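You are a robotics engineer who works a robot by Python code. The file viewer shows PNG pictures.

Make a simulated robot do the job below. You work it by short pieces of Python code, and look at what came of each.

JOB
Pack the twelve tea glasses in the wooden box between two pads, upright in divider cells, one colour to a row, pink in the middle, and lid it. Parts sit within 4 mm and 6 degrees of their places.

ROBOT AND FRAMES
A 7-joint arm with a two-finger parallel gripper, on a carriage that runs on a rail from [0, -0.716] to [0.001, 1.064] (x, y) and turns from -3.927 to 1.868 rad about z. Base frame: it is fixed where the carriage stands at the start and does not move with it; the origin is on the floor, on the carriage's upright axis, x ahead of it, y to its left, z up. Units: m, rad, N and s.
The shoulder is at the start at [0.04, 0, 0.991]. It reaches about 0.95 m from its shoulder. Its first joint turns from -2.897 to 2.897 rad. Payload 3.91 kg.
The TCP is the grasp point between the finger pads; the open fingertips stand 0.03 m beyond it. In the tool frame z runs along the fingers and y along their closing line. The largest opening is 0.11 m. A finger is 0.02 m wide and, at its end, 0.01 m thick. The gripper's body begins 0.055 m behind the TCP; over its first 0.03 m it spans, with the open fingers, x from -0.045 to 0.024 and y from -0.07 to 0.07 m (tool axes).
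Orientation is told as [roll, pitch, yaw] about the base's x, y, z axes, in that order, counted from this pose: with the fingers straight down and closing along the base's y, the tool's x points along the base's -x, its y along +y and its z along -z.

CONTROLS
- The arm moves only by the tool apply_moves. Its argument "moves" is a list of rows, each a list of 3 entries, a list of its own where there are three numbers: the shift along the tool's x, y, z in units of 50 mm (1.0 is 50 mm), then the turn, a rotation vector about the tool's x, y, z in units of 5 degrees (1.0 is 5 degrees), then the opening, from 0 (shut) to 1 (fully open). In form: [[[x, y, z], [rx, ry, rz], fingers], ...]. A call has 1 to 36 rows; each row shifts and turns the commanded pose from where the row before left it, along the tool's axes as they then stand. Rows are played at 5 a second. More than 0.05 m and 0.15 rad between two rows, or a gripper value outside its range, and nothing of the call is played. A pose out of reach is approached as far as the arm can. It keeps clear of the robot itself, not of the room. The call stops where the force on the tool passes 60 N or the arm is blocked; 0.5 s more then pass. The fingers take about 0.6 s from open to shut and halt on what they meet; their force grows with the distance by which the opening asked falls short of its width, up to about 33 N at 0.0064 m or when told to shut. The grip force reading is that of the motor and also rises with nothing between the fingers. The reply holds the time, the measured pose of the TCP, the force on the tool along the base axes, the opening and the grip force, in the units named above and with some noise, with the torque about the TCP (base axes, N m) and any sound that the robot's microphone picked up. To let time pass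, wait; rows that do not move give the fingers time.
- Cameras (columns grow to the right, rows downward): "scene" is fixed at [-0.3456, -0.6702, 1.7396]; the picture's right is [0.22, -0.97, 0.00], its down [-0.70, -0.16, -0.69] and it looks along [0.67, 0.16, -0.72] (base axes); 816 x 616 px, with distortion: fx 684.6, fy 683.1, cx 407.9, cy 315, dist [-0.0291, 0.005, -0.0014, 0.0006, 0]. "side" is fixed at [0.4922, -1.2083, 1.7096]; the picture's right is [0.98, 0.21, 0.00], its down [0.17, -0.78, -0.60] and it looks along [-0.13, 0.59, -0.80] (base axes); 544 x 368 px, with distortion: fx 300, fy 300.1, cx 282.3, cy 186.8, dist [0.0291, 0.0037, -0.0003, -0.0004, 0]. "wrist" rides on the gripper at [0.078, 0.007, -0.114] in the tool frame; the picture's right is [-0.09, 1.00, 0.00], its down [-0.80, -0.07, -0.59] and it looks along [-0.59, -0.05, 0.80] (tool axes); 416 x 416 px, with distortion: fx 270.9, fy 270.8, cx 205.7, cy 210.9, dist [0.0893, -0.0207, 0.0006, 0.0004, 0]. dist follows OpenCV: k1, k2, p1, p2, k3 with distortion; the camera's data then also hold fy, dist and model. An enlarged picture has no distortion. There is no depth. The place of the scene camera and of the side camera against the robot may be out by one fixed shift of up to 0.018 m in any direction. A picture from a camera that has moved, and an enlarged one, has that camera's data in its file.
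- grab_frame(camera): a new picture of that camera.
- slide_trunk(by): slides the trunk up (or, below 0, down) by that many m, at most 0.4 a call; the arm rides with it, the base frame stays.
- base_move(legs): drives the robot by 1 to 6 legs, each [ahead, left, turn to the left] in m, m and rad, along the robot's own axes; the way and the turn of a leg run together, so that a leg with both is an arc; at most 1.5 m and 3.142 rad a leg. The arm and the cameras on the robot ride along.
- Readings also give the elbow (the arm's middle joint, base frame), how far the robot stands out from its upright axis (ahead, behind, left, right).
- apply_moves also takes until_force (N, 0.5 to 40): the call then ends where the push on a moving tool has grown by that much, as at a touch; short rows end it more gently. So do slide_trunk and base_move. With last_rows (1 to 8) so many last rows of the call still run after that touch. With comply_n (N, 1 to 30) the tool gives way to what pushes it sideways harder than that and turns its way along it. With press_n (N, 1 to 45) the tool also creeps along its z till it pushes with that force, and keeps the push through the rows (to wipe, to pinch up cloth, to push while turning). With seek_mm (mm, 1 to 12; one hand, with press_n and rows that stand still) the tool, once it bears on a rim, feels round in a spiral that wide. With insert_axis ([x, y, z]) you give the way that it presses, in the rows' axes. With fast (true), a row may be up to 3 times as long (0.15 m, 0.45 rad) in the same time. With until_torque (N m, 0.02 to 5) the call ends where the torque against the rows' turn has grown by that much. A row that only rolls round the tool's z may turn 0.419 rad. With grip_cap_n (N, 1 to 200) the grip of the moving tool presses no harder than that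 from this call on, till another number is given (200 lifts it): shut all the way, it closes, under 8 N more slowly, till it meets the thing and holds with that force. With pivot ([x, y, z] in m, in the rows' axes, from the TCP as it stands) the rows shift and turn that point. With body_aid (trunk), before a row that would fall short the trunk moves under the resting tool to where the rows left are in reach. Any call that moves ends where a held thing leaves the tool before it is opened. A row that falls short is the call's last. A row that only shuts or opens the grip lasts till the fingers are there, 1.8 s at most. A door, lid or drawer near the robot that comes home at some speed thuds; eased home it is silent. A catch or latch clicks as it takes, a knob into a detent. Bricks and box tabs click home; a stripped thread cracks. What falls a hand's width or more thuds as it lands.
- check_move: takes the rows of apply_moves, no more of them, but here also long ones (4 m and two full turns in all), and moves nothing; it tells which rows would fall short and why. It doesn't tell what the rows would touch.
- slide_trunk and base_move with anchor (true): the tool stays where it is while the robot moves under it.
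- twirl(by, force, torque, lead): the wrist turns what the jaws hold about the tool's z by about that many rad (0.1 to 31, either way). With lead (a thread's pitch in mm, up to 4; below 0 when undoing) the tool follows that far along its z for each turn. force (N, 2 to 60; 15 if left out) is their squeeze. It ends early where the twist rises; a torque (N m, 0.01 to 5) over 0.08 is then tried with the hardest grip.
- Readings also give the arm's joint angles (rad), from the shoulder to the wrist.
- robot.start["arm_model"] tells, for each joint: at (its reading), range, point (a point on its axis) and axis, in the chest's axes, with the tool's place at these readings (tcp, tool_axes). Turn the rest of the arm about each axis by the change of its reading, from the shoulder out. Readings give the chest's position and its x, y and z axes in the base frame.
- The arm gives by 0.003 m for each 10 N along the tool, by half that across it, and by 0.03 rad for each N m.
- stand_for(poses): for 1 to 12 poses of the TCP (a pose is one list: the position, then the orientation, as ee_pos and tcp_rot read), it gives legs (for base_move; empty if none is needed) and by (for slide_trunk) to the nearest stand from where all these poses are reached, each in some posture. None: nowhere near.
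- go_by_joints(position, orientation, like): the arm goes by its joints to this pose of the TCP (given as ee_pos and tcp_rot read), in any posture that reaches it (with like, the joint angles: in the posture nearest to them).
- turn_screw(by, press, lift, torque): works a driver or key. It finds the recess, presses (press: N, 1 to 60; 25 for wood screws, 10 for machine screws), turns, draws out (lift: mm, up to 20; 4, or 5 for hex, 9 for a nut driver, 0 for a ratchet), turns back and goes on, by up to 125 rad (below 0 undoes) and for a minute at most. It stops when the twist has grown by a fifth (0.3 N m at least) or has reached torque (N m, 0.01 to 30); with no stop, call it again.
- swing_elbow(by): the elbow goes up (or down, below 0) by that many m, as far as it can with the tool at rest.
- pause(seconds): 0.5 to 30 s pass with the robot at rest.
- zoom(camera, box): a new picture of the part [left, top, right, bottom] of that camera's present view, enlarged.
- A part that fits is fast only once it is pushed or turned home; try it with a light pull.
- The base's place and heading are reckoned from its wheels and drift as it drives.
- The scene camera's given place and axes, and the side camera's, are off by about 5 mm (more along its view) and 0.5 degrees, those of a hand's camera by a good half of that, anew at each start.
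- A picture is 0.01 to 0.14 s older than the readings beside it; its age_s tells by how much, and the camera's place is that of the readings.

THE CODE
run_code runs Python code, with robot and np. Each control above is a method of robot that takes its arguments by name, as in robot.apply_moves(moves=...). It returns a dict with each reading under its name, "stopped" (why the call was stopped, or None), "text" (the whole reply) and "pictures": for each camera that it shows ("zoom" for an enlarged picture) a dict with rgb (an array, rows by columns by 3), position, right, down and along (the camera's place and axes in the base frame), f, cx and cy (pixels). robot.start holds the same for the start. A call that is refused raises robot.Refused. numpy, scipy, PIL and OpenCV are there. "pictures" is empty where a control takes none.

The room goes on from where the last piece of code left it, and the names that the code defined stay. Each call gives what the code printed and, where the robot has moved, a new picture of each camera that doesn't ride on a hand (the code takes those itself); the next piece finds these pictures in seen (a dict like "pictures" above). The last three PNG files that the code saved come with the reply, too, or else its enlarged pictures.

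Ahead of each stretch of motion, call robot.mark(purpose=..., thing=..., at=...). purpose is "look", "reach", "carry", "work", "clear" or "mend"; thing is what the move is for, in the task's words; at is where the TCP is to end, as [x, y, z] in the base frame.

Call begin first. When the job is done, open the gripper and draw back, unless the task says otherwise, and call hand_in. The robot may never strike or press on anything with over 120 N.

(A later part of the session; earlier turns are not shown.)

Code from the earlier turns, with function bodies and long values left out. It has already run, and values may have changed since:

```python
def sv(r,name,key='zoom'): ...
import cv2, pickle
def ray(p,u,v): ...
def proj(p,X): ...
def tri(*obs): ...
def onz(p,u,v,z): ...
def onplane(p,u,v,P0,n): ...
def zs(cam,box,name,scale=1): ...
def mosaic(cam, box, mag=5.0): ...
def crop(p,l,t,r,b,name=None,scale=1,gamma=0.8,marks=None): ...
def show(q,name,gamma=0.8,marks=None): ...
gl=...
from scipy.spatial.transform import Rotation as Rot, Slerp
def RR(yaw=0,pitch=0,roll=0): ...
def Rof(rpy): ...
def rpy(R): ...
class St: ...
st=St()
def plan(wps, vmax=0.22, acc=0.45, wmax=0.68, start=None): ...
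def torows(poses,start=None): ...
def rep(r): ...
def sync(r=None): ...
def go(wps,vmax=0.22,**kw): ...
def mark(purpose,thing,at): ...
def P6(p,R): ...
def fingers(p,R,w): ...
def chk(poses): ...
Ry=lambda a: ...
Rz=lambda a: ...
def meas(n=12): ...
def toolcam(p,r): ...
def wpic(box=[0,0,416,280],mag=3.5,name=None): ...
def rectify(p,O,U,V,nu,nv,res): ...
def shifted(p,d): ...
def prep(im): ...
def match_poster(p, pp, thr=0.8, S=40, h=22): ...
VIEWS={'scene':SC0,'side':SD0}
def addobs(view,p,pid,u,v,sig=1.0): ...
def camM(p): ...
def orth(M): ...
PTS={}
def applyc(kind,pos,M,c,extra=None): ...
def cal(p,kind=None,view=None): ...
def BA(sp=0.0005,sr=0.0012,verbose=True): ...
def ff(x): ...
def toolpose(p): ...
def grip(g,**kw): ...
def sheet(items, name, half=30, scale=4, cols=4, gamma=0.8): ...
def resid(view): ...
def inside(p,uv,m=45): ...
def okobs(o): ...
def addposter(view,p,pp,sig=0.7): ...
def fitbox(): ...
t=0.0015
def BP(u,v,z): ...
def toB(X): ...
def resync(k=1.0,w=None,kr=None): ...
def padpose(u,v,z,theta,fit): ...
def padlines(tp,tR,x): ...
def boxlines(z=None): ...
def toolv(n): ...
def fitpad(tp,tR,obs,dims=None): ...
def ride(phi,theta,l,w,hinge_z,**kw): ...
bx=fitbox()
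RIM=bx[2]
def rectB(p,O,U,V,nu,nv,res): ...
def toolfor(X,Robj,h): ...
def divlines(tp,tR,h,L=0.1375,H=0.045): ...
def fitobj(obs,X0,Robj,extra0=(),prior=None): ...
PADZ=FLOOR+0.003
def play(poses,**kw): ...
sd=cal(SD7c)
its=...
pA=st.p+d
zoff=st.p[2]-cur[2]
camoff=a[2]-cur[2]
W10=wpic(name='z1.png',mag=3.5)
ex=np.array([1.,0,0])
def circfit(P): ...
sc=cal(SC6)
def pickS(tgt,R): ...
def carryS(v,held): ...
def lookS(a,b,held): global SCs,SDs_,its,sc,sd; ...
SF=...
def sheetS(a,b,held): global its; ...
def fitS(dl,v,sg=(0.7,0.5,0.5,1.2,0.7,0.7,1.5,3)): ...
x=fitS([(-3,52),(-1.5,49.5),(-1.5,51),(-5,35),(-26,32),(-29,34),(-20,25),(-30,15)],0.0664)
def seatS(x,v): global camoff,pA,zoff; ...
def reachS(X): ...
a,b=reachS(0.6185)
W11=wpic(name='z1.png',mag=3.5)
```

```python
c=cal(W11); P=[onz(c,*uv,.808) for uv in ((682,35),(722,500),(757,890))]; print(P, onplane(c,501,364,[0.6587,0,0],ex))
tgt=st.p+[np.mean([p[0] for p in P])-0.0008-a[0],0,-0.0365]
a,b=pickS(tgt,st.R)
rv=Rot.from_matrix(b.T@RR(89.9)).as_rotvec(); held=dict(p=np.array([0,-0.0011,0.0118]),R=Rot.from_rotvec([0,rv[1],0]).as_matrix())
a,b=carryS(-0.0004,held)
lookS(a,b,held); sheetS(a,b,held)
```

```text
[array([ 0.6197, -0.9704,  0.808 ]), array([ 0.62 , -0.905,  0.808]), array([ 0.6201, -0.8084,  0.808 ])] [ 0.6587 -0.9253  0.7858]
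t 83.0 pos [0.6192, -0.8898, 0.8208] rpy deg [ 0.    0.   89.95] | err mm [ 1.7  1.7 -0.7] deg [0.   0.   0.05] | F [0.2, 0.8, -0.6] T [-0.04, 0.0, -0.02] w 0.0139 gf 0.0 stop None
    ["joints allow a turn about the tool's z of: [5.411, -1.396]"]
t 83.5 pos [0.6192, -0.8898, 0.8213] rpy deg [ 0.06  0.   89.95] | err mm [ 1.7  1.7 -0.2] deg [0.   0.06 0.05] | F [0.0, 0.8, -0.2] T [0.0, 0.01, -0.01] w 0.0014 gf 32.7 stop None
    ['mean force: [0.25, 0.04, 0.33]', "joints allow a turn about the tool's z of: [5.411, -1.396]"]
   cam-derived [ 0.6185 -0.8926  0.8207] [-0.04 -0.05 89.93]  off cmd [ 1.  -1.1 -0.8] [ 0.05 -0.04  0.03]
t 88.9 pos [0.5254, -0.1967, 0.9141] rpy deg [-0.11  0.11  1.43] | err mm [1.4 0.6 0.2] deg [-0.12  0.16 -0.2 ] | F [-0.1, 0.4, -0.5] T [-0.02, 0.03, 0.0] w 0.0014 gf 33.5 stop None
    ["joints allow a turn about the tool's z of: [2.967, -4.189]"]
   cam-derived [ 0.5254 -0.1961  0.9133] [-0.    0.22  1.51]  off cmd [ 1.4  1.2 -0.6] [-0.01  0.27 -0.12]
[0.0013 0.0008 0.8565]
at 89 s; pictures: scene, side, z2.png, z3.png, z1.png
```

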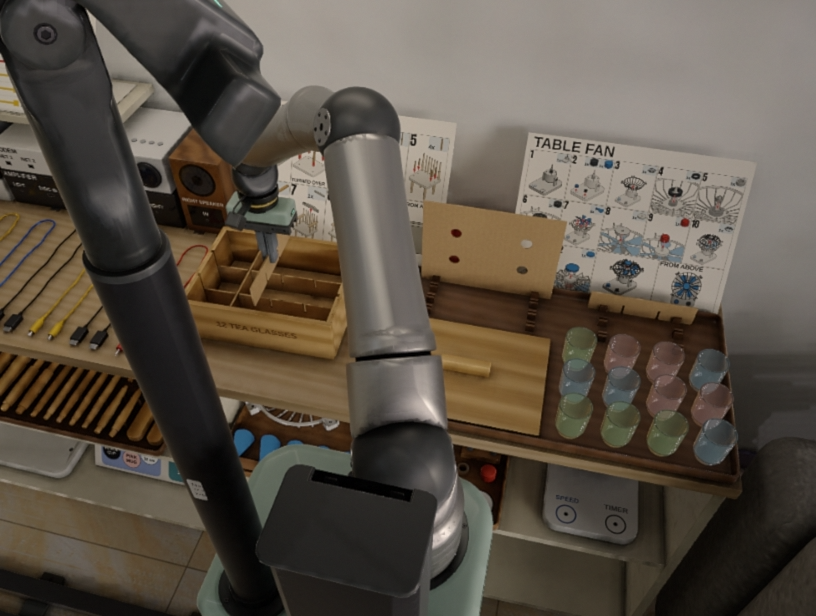

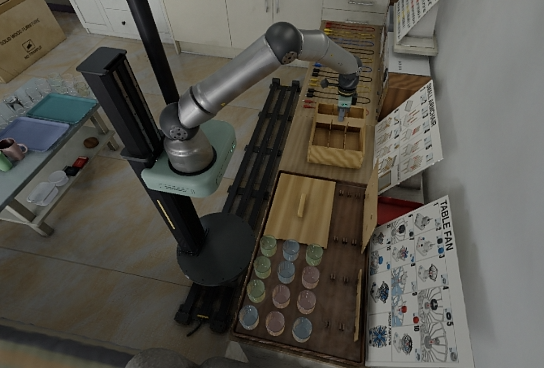

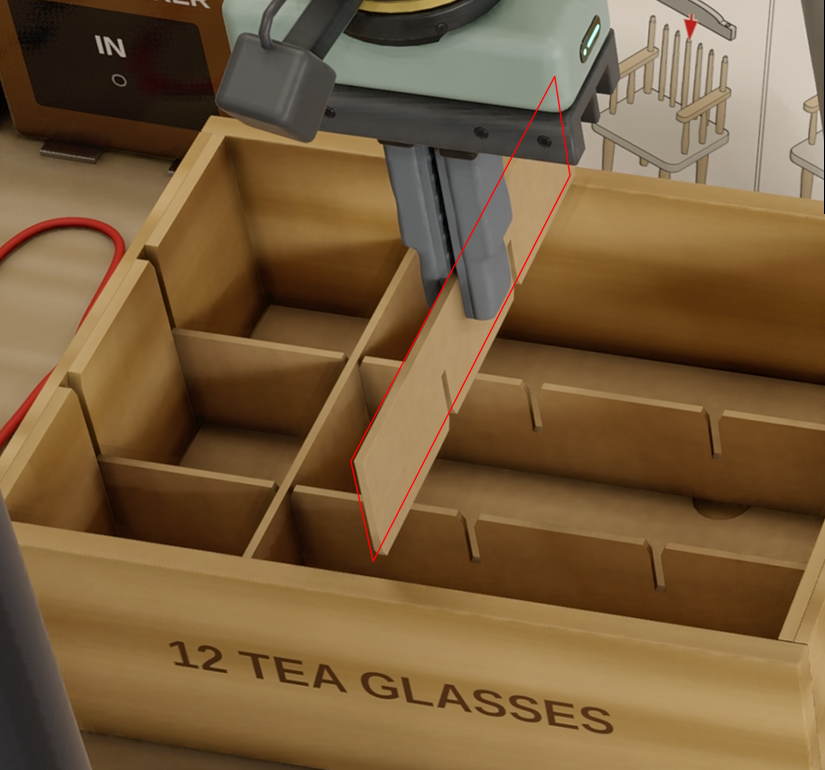

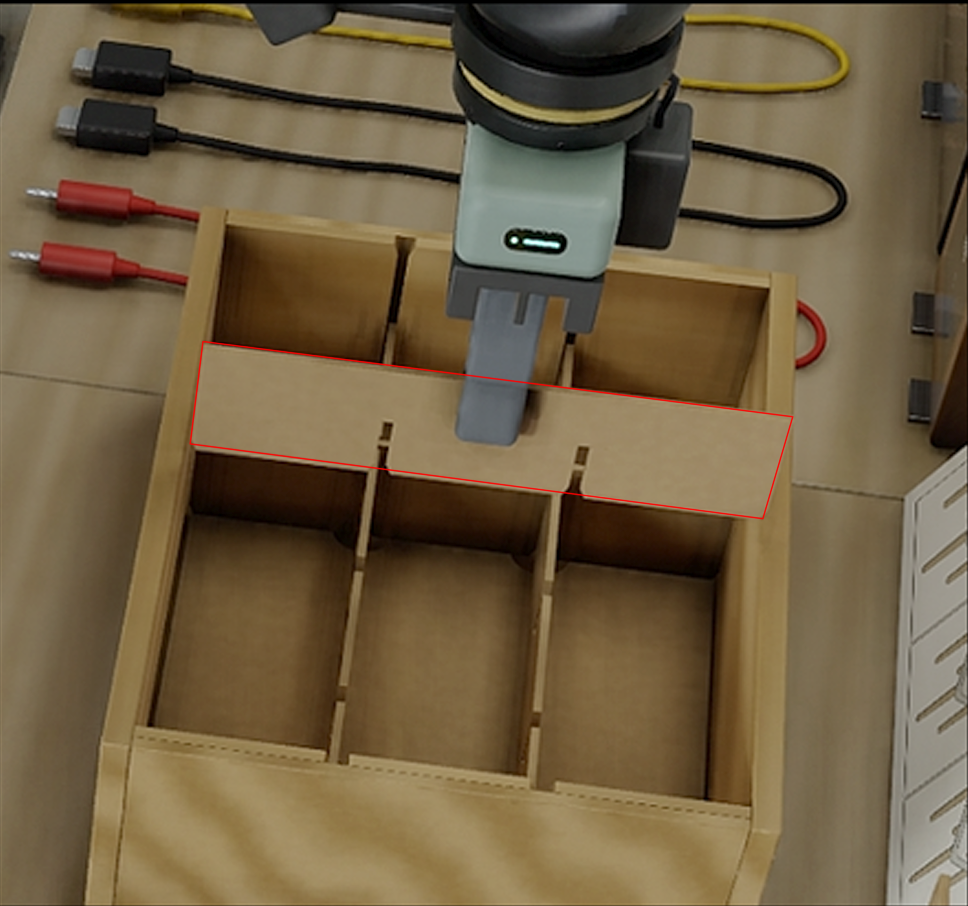

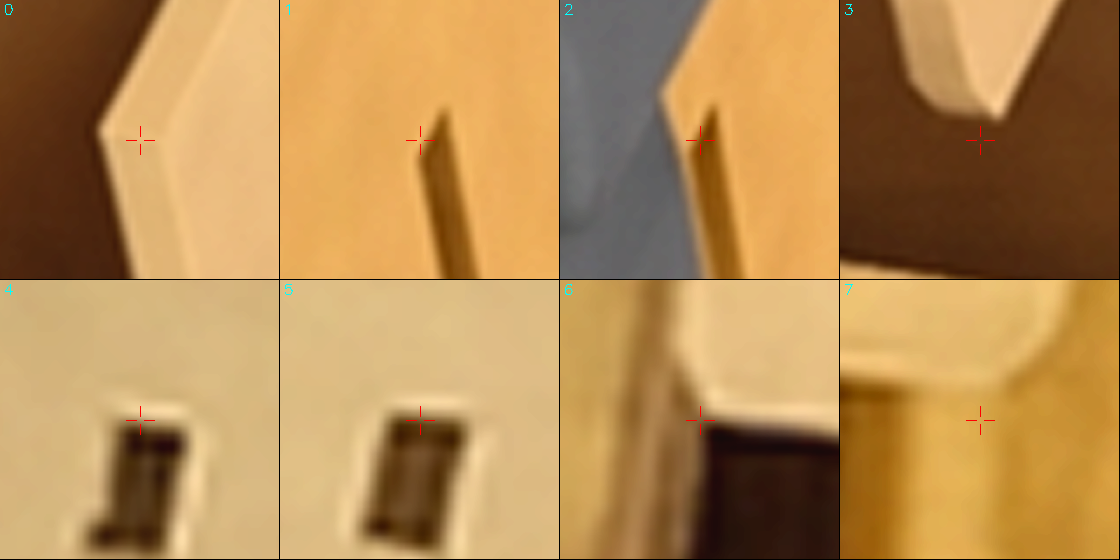

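```python
x=fitS([(20,-3),(11,-6),(4,-10),(21,-20),(13,4),(9,-4),(10,-2),(10,-28)],-0.0004)
cur=toB(x[:3])
if abs(cur[0])<0.004 and abs(cur[1])<0.004: r=seatS(x,-0.0004)
```

```text
box coords [  1.9   0.6 857. ] rot [0.08 0.08 0.18] extra [23.1] sd [0.17 0.19 0.35] [0.25 0.16 0.12] res [-0.2 -0.8  0.1 -0.3 -0.2 -0.3 -0.3  1.3 -0.8  0.2  0.3  0.1 -0.1  0.9  0.2  0.6  0.3 -0.6]
corr [-0.0016 -0.001   0.    ]
t 93.0 pos [0.5232, -0.1984, 0.8268] rpy deg [0.11 0.   1.66] | err mm [ 0.8 -0.   1.4] deg [0.14 0.1  0.21] | F [-0.9, -0.6, 4.2] T [0.01, -0.37, -0.03] w 0.0014 gf 33.1 stop None
    ["joints allow a turn about the tool's z of: [2.967, -4.363]"]
   cam-derived [ 0.524  -0.1971  0.8262] [-0.05  0.08  1.65]  off cmd [1.6 1.3 0.8] [-0.03  0.18  0.2 ]
foot z by camera pose 0.7699462433089024 by ee 0.7705473902067757
at 93 s; pictures: scene, side, z2.png
```

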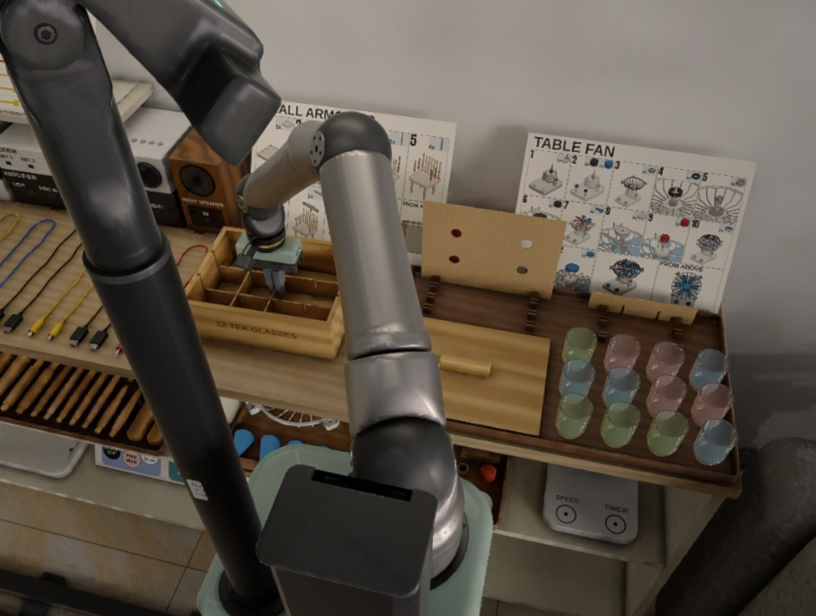

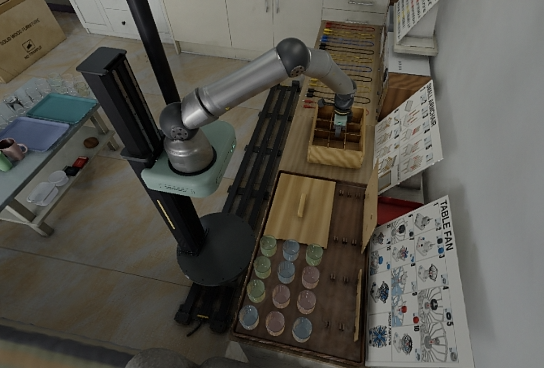

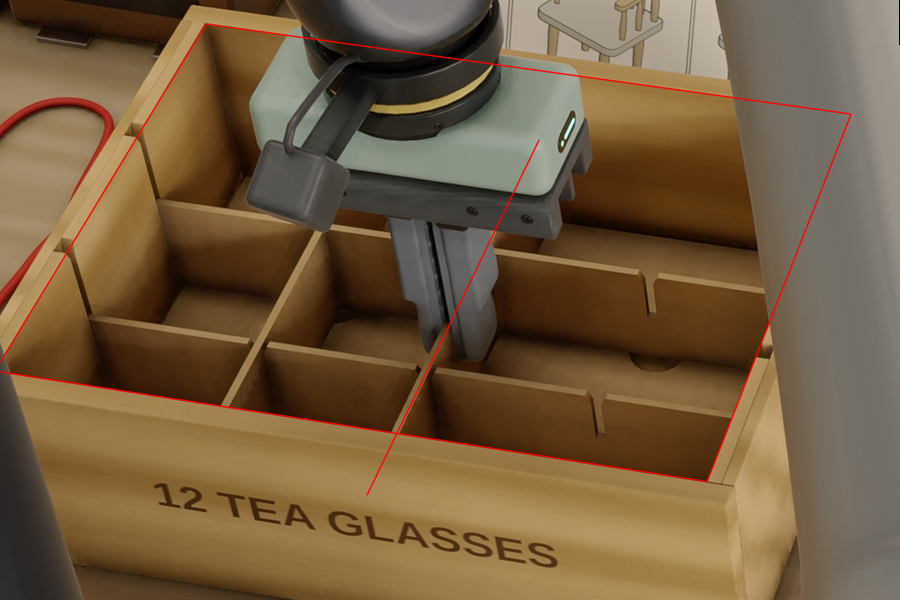

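```python
a,b=reachS(0.658)
W12=wpic(name='z1.png',mag=3.5)
```

```text
cam-derived [ 0.524  -0.1971  0.8262] [-0.05  0.08  1.65]  off cmd [1.6 1.3 0.8] [-0.03  0.18  0.2 ]
t 93.9 pos [0.5234, -0.1982, 0.8269] rpy deg [0.11 0.06 1.66] | err mm [ 0.1 -0.6  1. ] deg [0.15 0.05 0.09] | F [-0.8, -0.4, 0.9] T [0.01, 0.0, 0.02] w 0.0159 gf 0.2 stop None
    ['mean force: [-0.03, 0.14, -0.44]', "joints allow a turn about the tool's z of: [2.967, -4.363]"]
t 99.2 pos [0.6569, -0.893, 0.8554] rpy deg [ 0.06  0.   89.78] | err mm [-1.1 -1.5 -2.6] deg [ 0.    0.06 -0.12] | F [-0.1, 1.1, 0.5] T [0.01, -0.02, 0.0] w 0.0159 gf 0.2 stop None
    ["joints allow a turn about the tool's z of: [5.236, -1.396]"]
   cam-derived [ 0.657  -0.8937  0.855 ] [ 0.08 -0.   89.74]  off cmd [-1.  -2.2 -3. ] [ 0.    0.08 -0.16]
at 99 s; pictures: scene, side, z1.png
```

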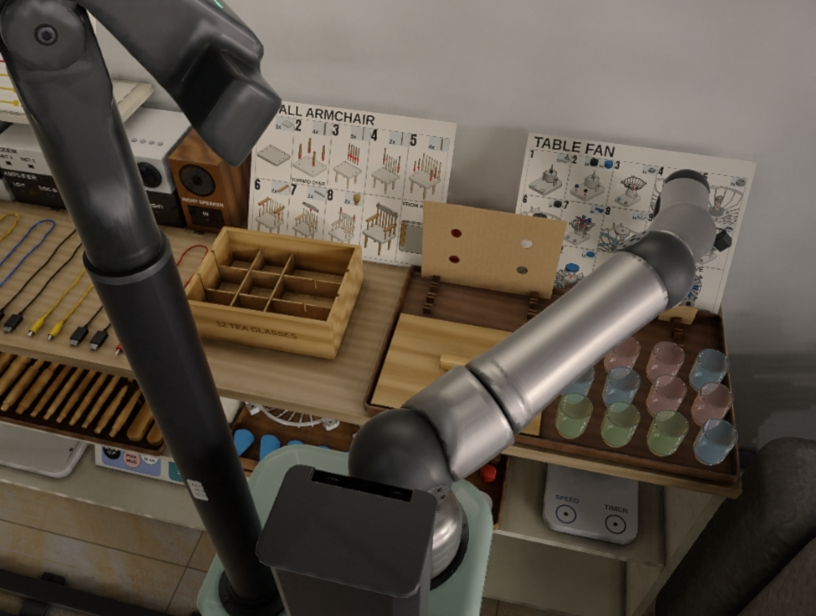

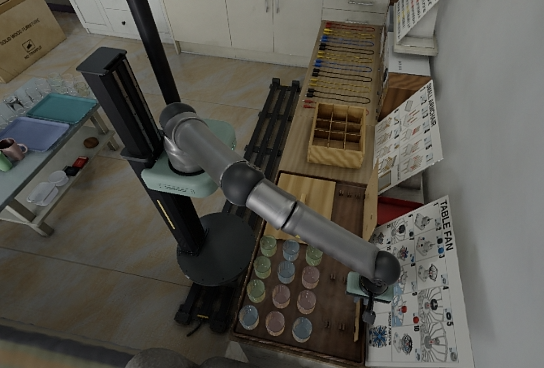

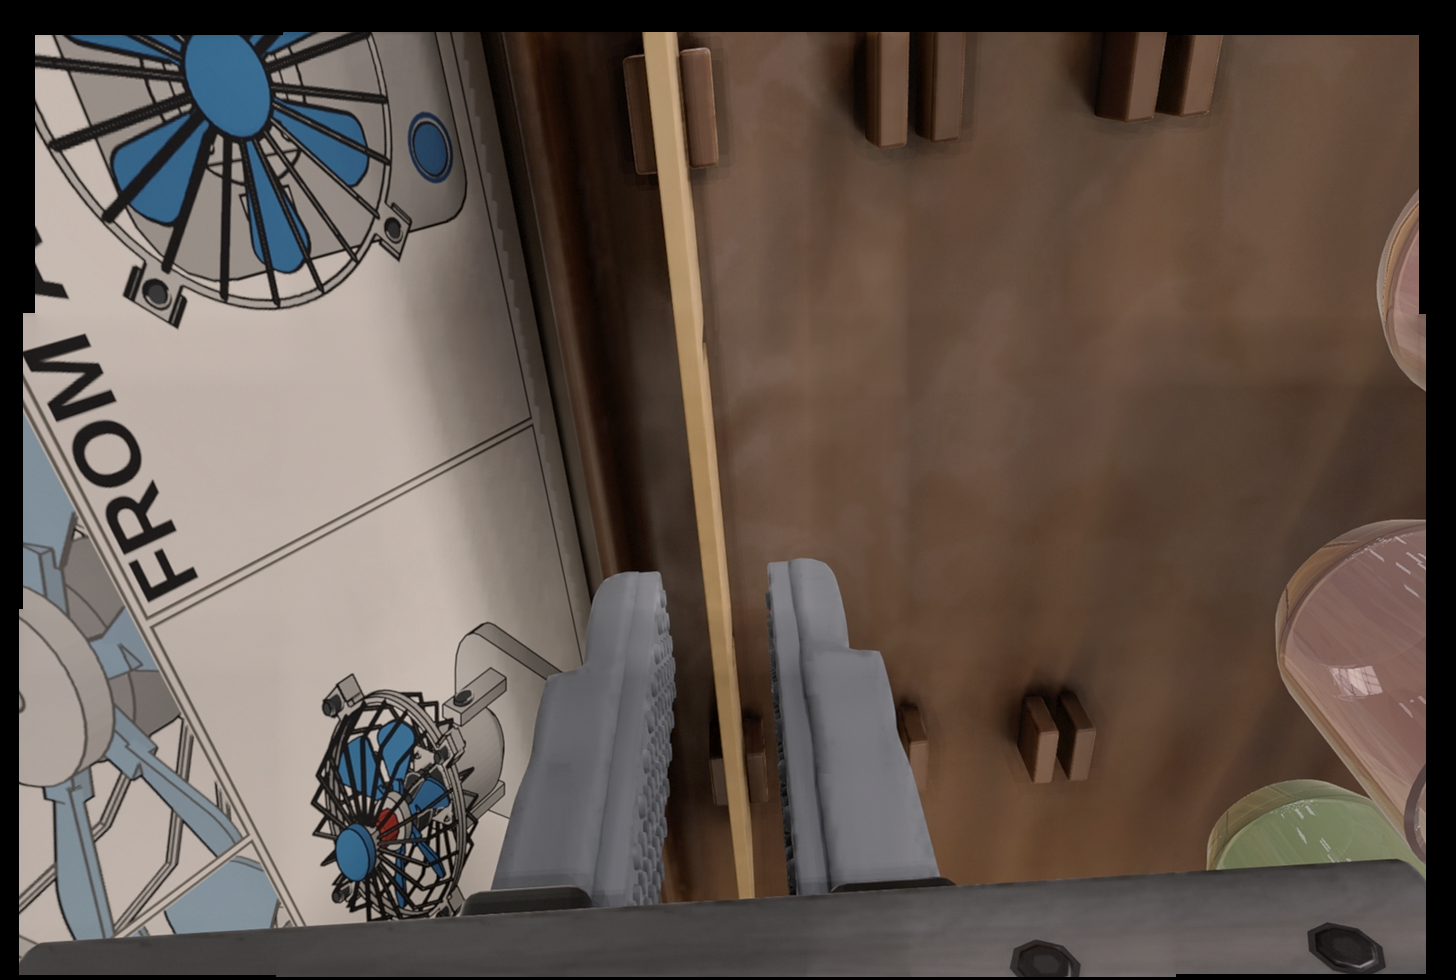

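```python
c=cal(W12); P=[onz(c,*uv,.808) for uv in ((657,35),(706,500),(744,890))]; print(P)
_rs=resync
def resync(k=1.0,w=None,kr=None): return _rs(k,w,min(k,0.25) if kr is None else kr)
resync(0.9,kr=0.5)
tgt=np.array([np.mean([p[0] for p in P])-0.0008,-0.8919,0.8205])
a,b=pickS(tgt,RR(89.9))
rv=Rot.from_matrix(b.T@RR(89.9)).as_rotvec(); held=dict(p=np.array([0,-0.0011,0.0118]),R=Rot.from_rotvec([0,rv[1],0]).as_matrix())
a,b=carryS(-0.0672,held)
def lookS(a,b,held,bs=[230,215,370,350],bd=[300,100,380,170]):
    global SCs,SDs_,its,sc,sd
    SCs=mosaic('scene',bs,5.5); sc=cal(SCs); show(sc,'z2.png',marks=divlines(a,b,held,0.0995))
    q=mosaic('side',bd,5.5); SDs_=crop(q,0,0,440,385,None,2.2); sd=cal(SDs_); show(sd,'z3.png',marks=divlines(a,b,held,0.0995))
lookS(a,b,held); sheetS(a,b,held)
```

```text
[array([ 0.6594, -0.9726,  0.808 ]), array([ 0.6594, -0.9078,  0.808 ]), array([ 0.6601, -0.8122,  0.808 ])]
   cam-derived [ 0.657  -0.8937  0.855 ] [ 0.08 -0.   89.74]  off cmd [-1.  -2.2 -3. ] [ 0.    0.08 -0.16]
t 100.3 pos [0.6587, -0.8924, 0.8216] rpy deg [ 0.06  0.   89.67] | err mm [-0.2 -0.5  1.1] deg [ 0.    0.06 -0.23] | F [-0.4, -0.6, 0.8] T [0.01, 0.0, 0.01] w 0.0141 gf 0.1 stop None
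    ["joints allow a turn about the tool's z of: [5.236, -1.222]"]
t 100.9 pos [0.6588, -0.8925, 0.8215] rpy deg [ 0.06  0.   89.67] | err mm [-0.1 -0.6  1. ] deg [ 0.    0.06 -0.23] | F [0.4, -0.1, 0.4] T [-0.01, 0.03, 0.0] w 0.0014 gf 32.8 stop None
    ['mean force: [-0.1, 0.05, 0.06]', "joints allow a turn about the tool's z of: [5.236, -1.222]"]
   cam-derived [ 0.6571 -0.8919  0.8212] [-0.08  0.02 89.69]  off cmd [-1.7 -0.   0.7] [-0.03 -0.08 -0.21]
t 106.1 pos [0.5247, -0.264, 0.9153] rpy deg [-0.11  0.06  1.83] | err mm [-1.2  0.1  1.4] deg [-0.12  0.03  0.2 ] | F [-0.4, 0.1, -0.3] T [-0.02, 0.02, 0.02] w 0.0014 gf 32.8 stop None
    ["joints allow a turn about the tool's z of: [3.142, -4.189]"]
   cam-derived [ 0.5253 -0.2632  0.9145] [-0.1  -0.09  1.75]  off cmd [-0.6  0.9  0.6] [-0.1  -0.12  0.11]
[-0.0003 -0.0664  0.8577]
at 106 s; pictures: scene, side, z2.png, z3.png, z1.png
```

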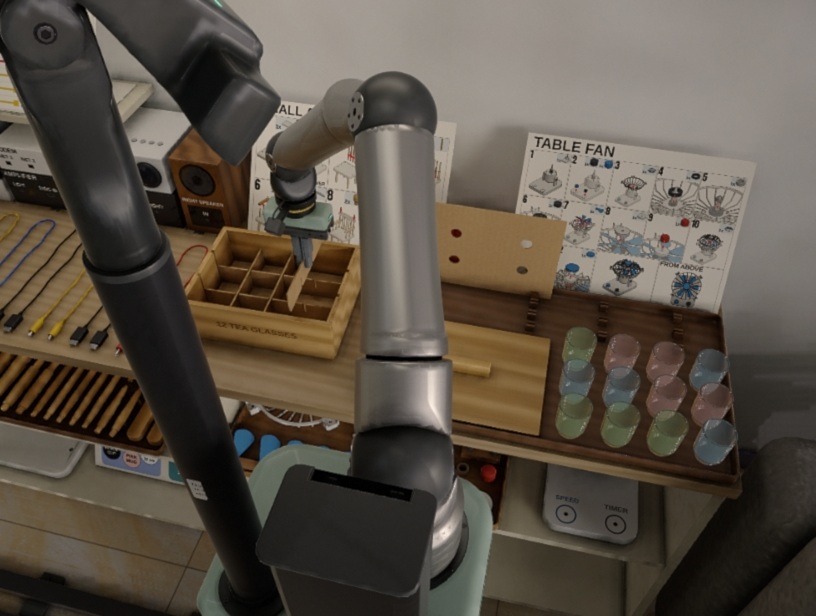

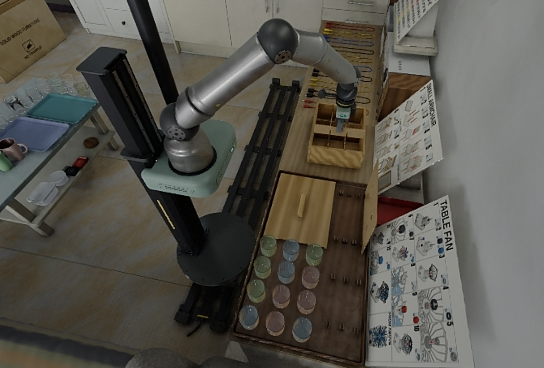

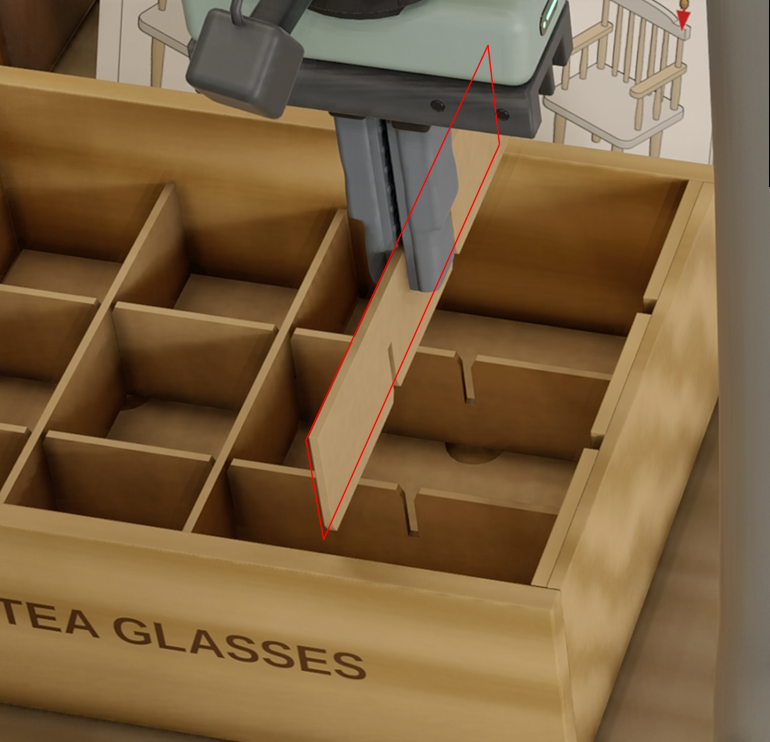

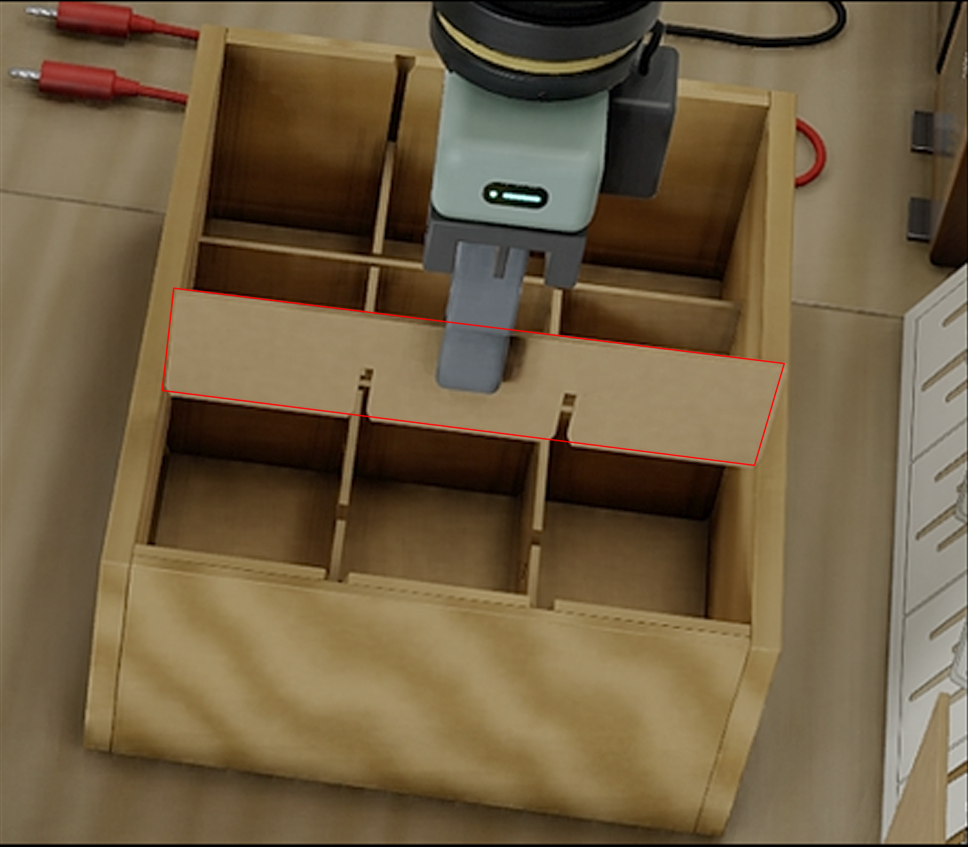

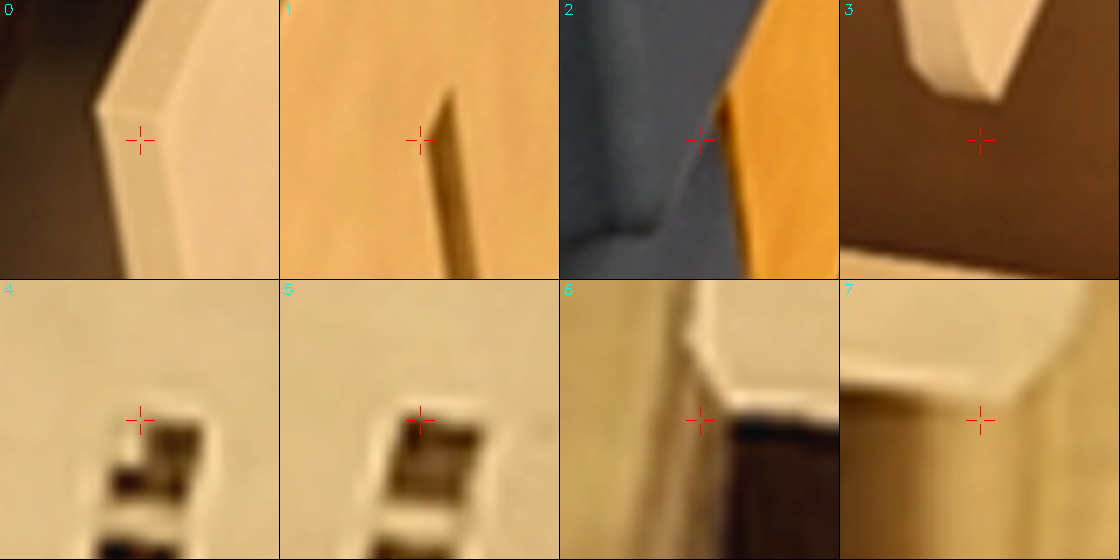

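```python
x=fitS([(19,-27),(19,-25),(15,-25),(19,-39),(23,1),(24,0),(30,-6),(27,-12)],-0.0672,sg=(0.7,0.5,1.5,1.2,0.7,0.7,1.5,2))
cur=toB(x[:3])
if abs(cur[0])<0.004 and abs(cur[1]+0.0672)<0.004: r=seatS(x,-0.0672)
```

```text
box coords [  0.8 -67.1 858.9] rot [ 0.02 -0.23  0.09] extra [23.1] sd [0.17 0.25 0.39] [0.25 0.2  0.18] res [ 0.1 -0.4 -0.1  0.   0.3 -0.1 -0.2  1.1  0.1 -0.1  0.3 -0.2 -0.6  0.2  0.2  0.3  0.1 -0.7]
corr [-0.0006 -0.0002  0.    ]
t 110.2 pos [0.5248, -0.265, 0.8263] rpy deg [-0.17  0.    1.66] | err mm [-0.5 -0.7  2.8] deg [-0.16 -0.17  0.12] | F [-0.1, -1.5, 2.4] T [-0.06, -0.13, -0.04] w 0.0014 gf 33.2 stop None
    ["joints allow a turn about the tool's z of: [3.142, -4.189]"]
   cam-derived [ 0.5254 -0.2628  0.8276] [-0.17 -0.03  1.65]  off cmd [0.1 1.4 4. ] [-0.16 -0.2   0.1 ]
foot z by camera pose 0.7719109929926486 by ee 0.7706518050768252
at 110 s; pictures: scene, side, z2.png
```

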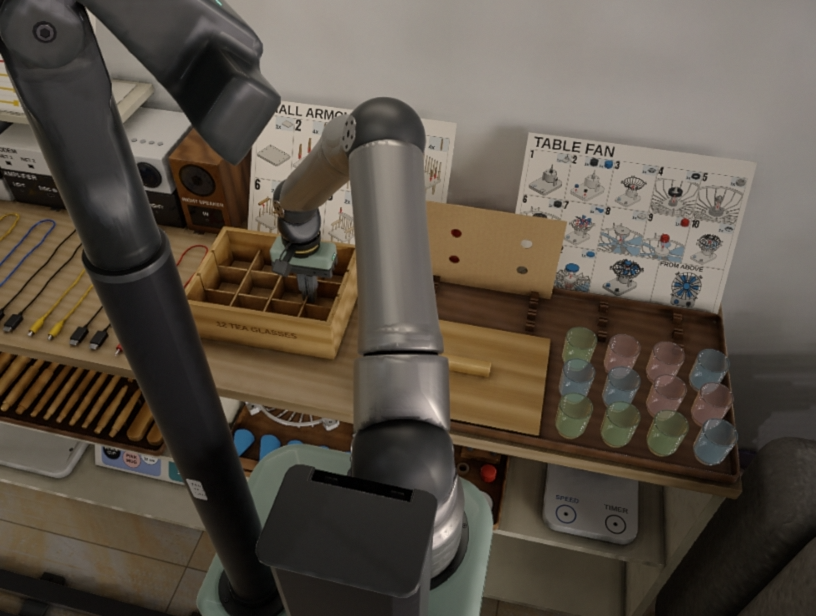

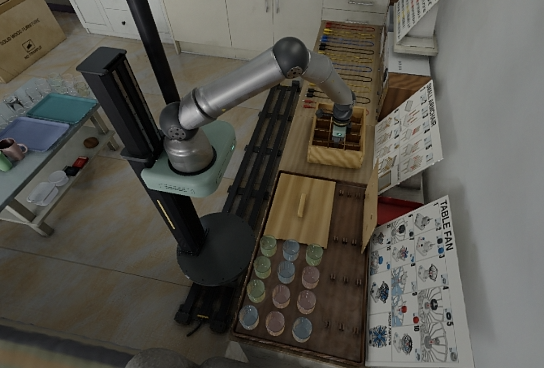

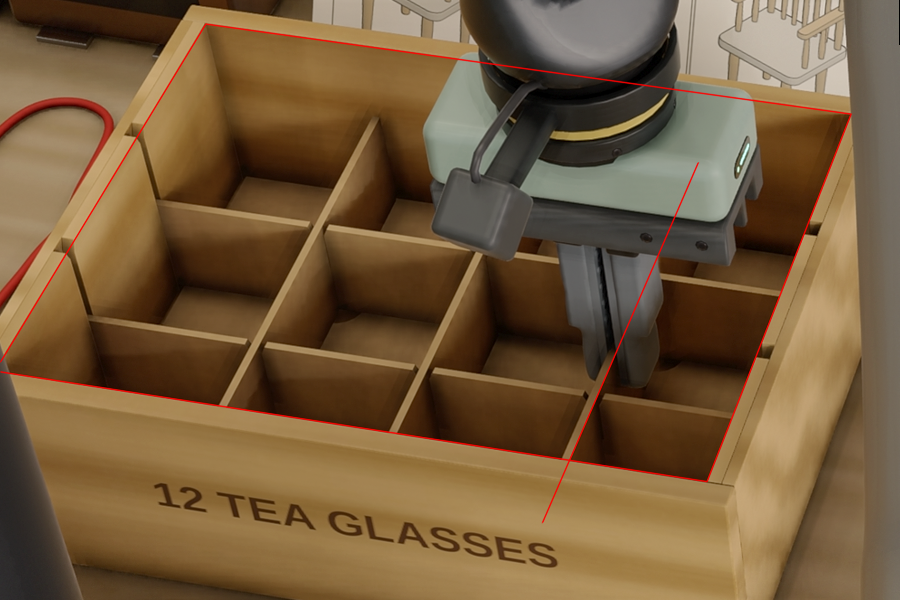

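```python
def wpic_down(p,s):  # smoothed copy for matching
    q=dict(p); q['rgb']=cv2.GaussianBlur(p['rgb'],(0,0),s); return q
for n,w in (('W10',W10),('W11',W11),('W12',W12)):
    VIEWS[n]=w; print(n,addposter(n,w,cal(w)))
bx_old=bx.copy()
BA(sp=0.0009,sr=0.0013)
bx_new=fitbox()
GL={k:PTS[k].copy() for k in gl}
for k,v in GL.items(): print(k,v)
print(PTS['S1 TL'],PTS['S1 TR'],PTS['L1 TL'])
```

```text
W10 2
W11 9
W12 13
scene [ 4.8 14.  -8.3] [-0.34  0.09  0.21] +- [2.5 2.2 2.8] [0.07 0.14 0.09]
side [ 1.9 11.4 -5.4] [ 0.23 -0.14  0.05] +- [2.7 2.3 1.9] [0.08 0.14 0.08]
wrist [-0.1 -1.8  3.2] [-0.18  0.07 -0.07] +- [1.3 1.6 1.5] [0.09 0.12 0.09]
W1 [ 0.3  0.1 -0. ] [ 0.    0.02 -0.01] +- [0.8 0.7 0.7] [0.06 0.07 0.05]
W2 [-0.5 -0.5 -0.2] [-0.03  0.02  0.02] +- [0.6 0.6 0.7] [0.07 0.07 0.07]
W3 [0.2 0.  0.1] [ 0.   -0.01  0.  ] +- [0.6 0.6 0.7] [0.07 0.07 0.07]
W4 [-0.2 -0.1 -0.5] [-0.02  0.02  0.02] +- [0.6 0.6 0.6] [0.05 0.06 0.05]
W5 [0.5 0.3 0.4] [ 0.08 -0.03 -0.03] +- [0.6 0.6 0.6] [0.05 0.06 0.06]
W6 [-0.1  0.5  0.1] [-0.03 -0.01  0.04] +- [0.8 0.6 0.7] [0.06 0.07 0.06]
W10 [ 0.2 -1.1 -0.7] [-0.03  0.01 -0.02] +- [0.7 0.6 0.7] [0.07 0.07 0.07]
W11 [-0.3  0.1  0.2] [0.01 0.   0.  ] +- [0.5 0.5 0.5] [0.07 0.07 0.06]
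W12 [-0.1  0.6  0.6] [ 0.02 -0.01  0.03] +- [0.5 0.5 0.5] [0.07 0.07 0.06]
scene 254 median err 0.1; side 263 median err 0.12; W1 30 median err 0.17; W2 5 median err 0.05; W3 4 median err 0.14; W4 64 median err 0.08; W5 50 median err 0.11; W6 36 median err 0.08; W10 2 median err 0.13; W11 9 median err 0.16; W12 13 median err 0.15; [('W1', 'lid far-right', 4.1)]
[ 0.5237 -0.1976  0.8519  1.6584  0.11    0.1432  0.1005  0.1336] [-0.1  0.2  0.1  0.2 -0.1 -0.3  0.   0.2  0.4  0.  -0.2  0.6 -0.   0.3 -0.3  0.1  0.1 -0.7 -0.2 -0.3  0.1]
G_a1 [ 0.3595 -0.7763  0.8315]
B_b1 [ 0.4346 -0.7762  0.832 ]
G_c1 [ 0.5099 -0.7764  0.8317]
G_a2 [ 0.3596 -0.8515  0.831 ]
B_b2 [ 0.4347 -0.8516  0.8312]
P_c2 [ 0.5094 -0.8515  0.8318]
G_a3 [ 0.3597 -0.9264  0.8309]
P_b3 [ 0.4347 -0.9267  0.8314]
P_c3 [ 0.5096 -0.9265  0.8318]
B_a4 [ 0.3596 -1.0015  0.8303]
P_b4 [ 0.4351 -1.0015  0.8309]
B_c4 [ 0.51   -1.0017  0.8318]
[ 0.5798 -0.7918  0.809 ] [ 0.5802 -0.991   0.8078] [ 0.5743 -0.4505  0.8089]
at 110 s; pictures: none, as the robot has not moved
```

```python
bx=bx_new; RIM=bx[2]; ub=Rz(bx[3])@[1,0,0]; vb=Rz(bx[3])@[0,1,0]
for k in GL:
    i='abc'.index(k[2]); j=int(k[3])-1; GL[k]=np.array([0.3596+0.0751*i,-0.7763-0.0751*j,0.8314])
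CELLU={'a':-0.0673,'b':0.0,'c':0.0674}; CELLV={1:0.1006,2:0.0332,3:-0.0337,4:-0.1008}
# glass, cell, yaw, side (+1: the glass lies on the tool's +y side)
ORDER=[('B_b1','c1',-45,1),('B_b2','c2',45,-1),('B_a4','c3',45,-1),('B_c4','c4',45,-1),
       ('P_c2','b4',45,-1),('P_b3','b3',45,-1),('P_c3','b2',45,-1),('P_b4','b1',45,1),
       ('G_c1','a1',45,1),('G_a1','a2',45,1),('G_a2','a3',45,1),('G_a3','a4',-45,1)]
GH=0.0669; GZ=0.013
def gheld(side): return np.array([0,-0.0010+side*0.0247,GZ])
def gpick(k,yaw,side):
    R=RR(yaw); return GL[k]-R@gheld(side),R
def gplace(cell,yaw,h):
    R=RR(yaw+bx[3]); return BP(CELLU[cell[0]],CELLV[int(cell[1])],PADZ+GH)-R@h,R
for k,cell,yaw,side in ORDER:
    p,R=gpick(k,yaw,side); q,Q=gplace(cell,yaw,gheld(side))
    print(k,cell,p,q,chk([(st.p+[0,0,0.1],st.R),(p+[0,0,0.105],R),(p,R),(p+[0,0,0.105],R),(q+[0,0,0.1],Q),(q,Q)]))
resync(0.5)
mark('clear','short divider',st.p+[0,0,0.09]); grip(0.015)
k,cell,yaw,side=ORDER[0]; p,R=gpick(k,yaw,side)
mark('reach','blue tea glass',p+[0,0,0.03])
go([dict(p=st.p+[0,0,0.03],v=0.1,r=0.01),dict(p=st.p+[-0.005,-0.02,0.09],r=0.05),dict(p=p+[0,0.01,0.065],R=R,r=0.03),dict(p=p+[0,0,0.03],v=0.08)])
a,b=resync(0)
def circ(c,R,r,n=48): return np.array([c+R@[r*np.cos(q),r*np.sin(q),0] for q in np.linspace(0,2*np.pi,n+1)])
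Wg=wpic(mag=3); show(cal(Wg),'z1.png',marks=[circ(GL[g],np.eye(3),0.027) for g in GL])
```

```text
B_b1 c1 [ 0.4179 -0.7931  0.8444] [ 0.5719 -0.1124  0.8504] every row is in reach
B_b2 c2 [ 0.4165 -0.8332  0.8444] [ 0.5715 -0.1449  0.8504] every row is in reach
B_a4 c3 [ 0.3414 -0.9834  0.8444] [ 0.5734 -0.2117  0.8504] every row is in reach
B_c4 c4 [ 0.4916 -0.9834  0.8444] [ 0.5753 -0.2788  0.8504] every row is in reach
P_c2 b4 [ 0.4916 -0.8332  0.8444] [ 0.508  -0.2808  0.8504] every row is in reach
P_b3 b3 [ 0.4165 -0.9083  0.8444] [ 0.506  -0.2137  0.8504] every row is in reach
P_c3 b2 [ 0.4916 -0.9083  0.8444] [ 0.5041 -0.1468  0.8504] every row is in reach
P_b4 b1 [ 0.4515 -1.0184  0.8444] [ 0.5381 -0.1133  0.8504] every row is in reach
G_c1 a1 [ 0.5266 -0.7931  0.8444] [ 0.4708 -0.1153  0.8504] every row is in reach
G_a1 a2 [ 0.3764 -0.7931  0.8444] [ 0.4728 -0.1827  0.8504] every row is in reach
G_a2 a3 [ 0.3764 -0.8682  0.8444] [ 0.4747 -0.2495  0.8504] every row is in reach
G_a3 a4 [ 0.3428 -0.9433  0.8444] [ 0.4431 -0.3176  0.8504] every row is in reach
   cam-derived [ 0.5254 -0.2628  0.8276] [-0.17 -0.03  1.65]  off cmd [0.1 1.4 4. ] [-0.16 -0.2   0.1 ]
t 110.9 pos [0.5252, -0.2638, 0.8262] rpy deg [-0.17  0.    1.66] | err mm [-0.1 -0.3  0.7] deg [-0.12 -0.12  0.09] | F [0.3, 0.2, 1.0] T [0.0, -0.03, 0.0] w 0.0149 gf 0.1 stop None
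    ['mean force: [0.15, -0.16, 1.33]', "joints allow a turn about the tool's z of: [3.142, -4.189]"]
t 115.1 pos [0.4183, -0.7937, 0.8735] rpy deg [ -0.06   0.17 -44.92] | err mm [ 0.4 -0.6 -0.9] deg [0.08 0.16 0.08] | F [0.1, -0.7, 0.3] T [-0.02, -0.01, -0.01] w 0.0149 gf 0.1 stop None
    ["joints allow a turn about the tool's z of: [3.665, -4.189]"]
   cam-derived [ 0.4187 -0.794   0.874 ] [ -0.13   0.17 -44.93]  off cmd [ 0.8 -0.9 -0.4] [0.03 0.21 0.07]
at 115 s; pictures: scene, side, z1.png
```

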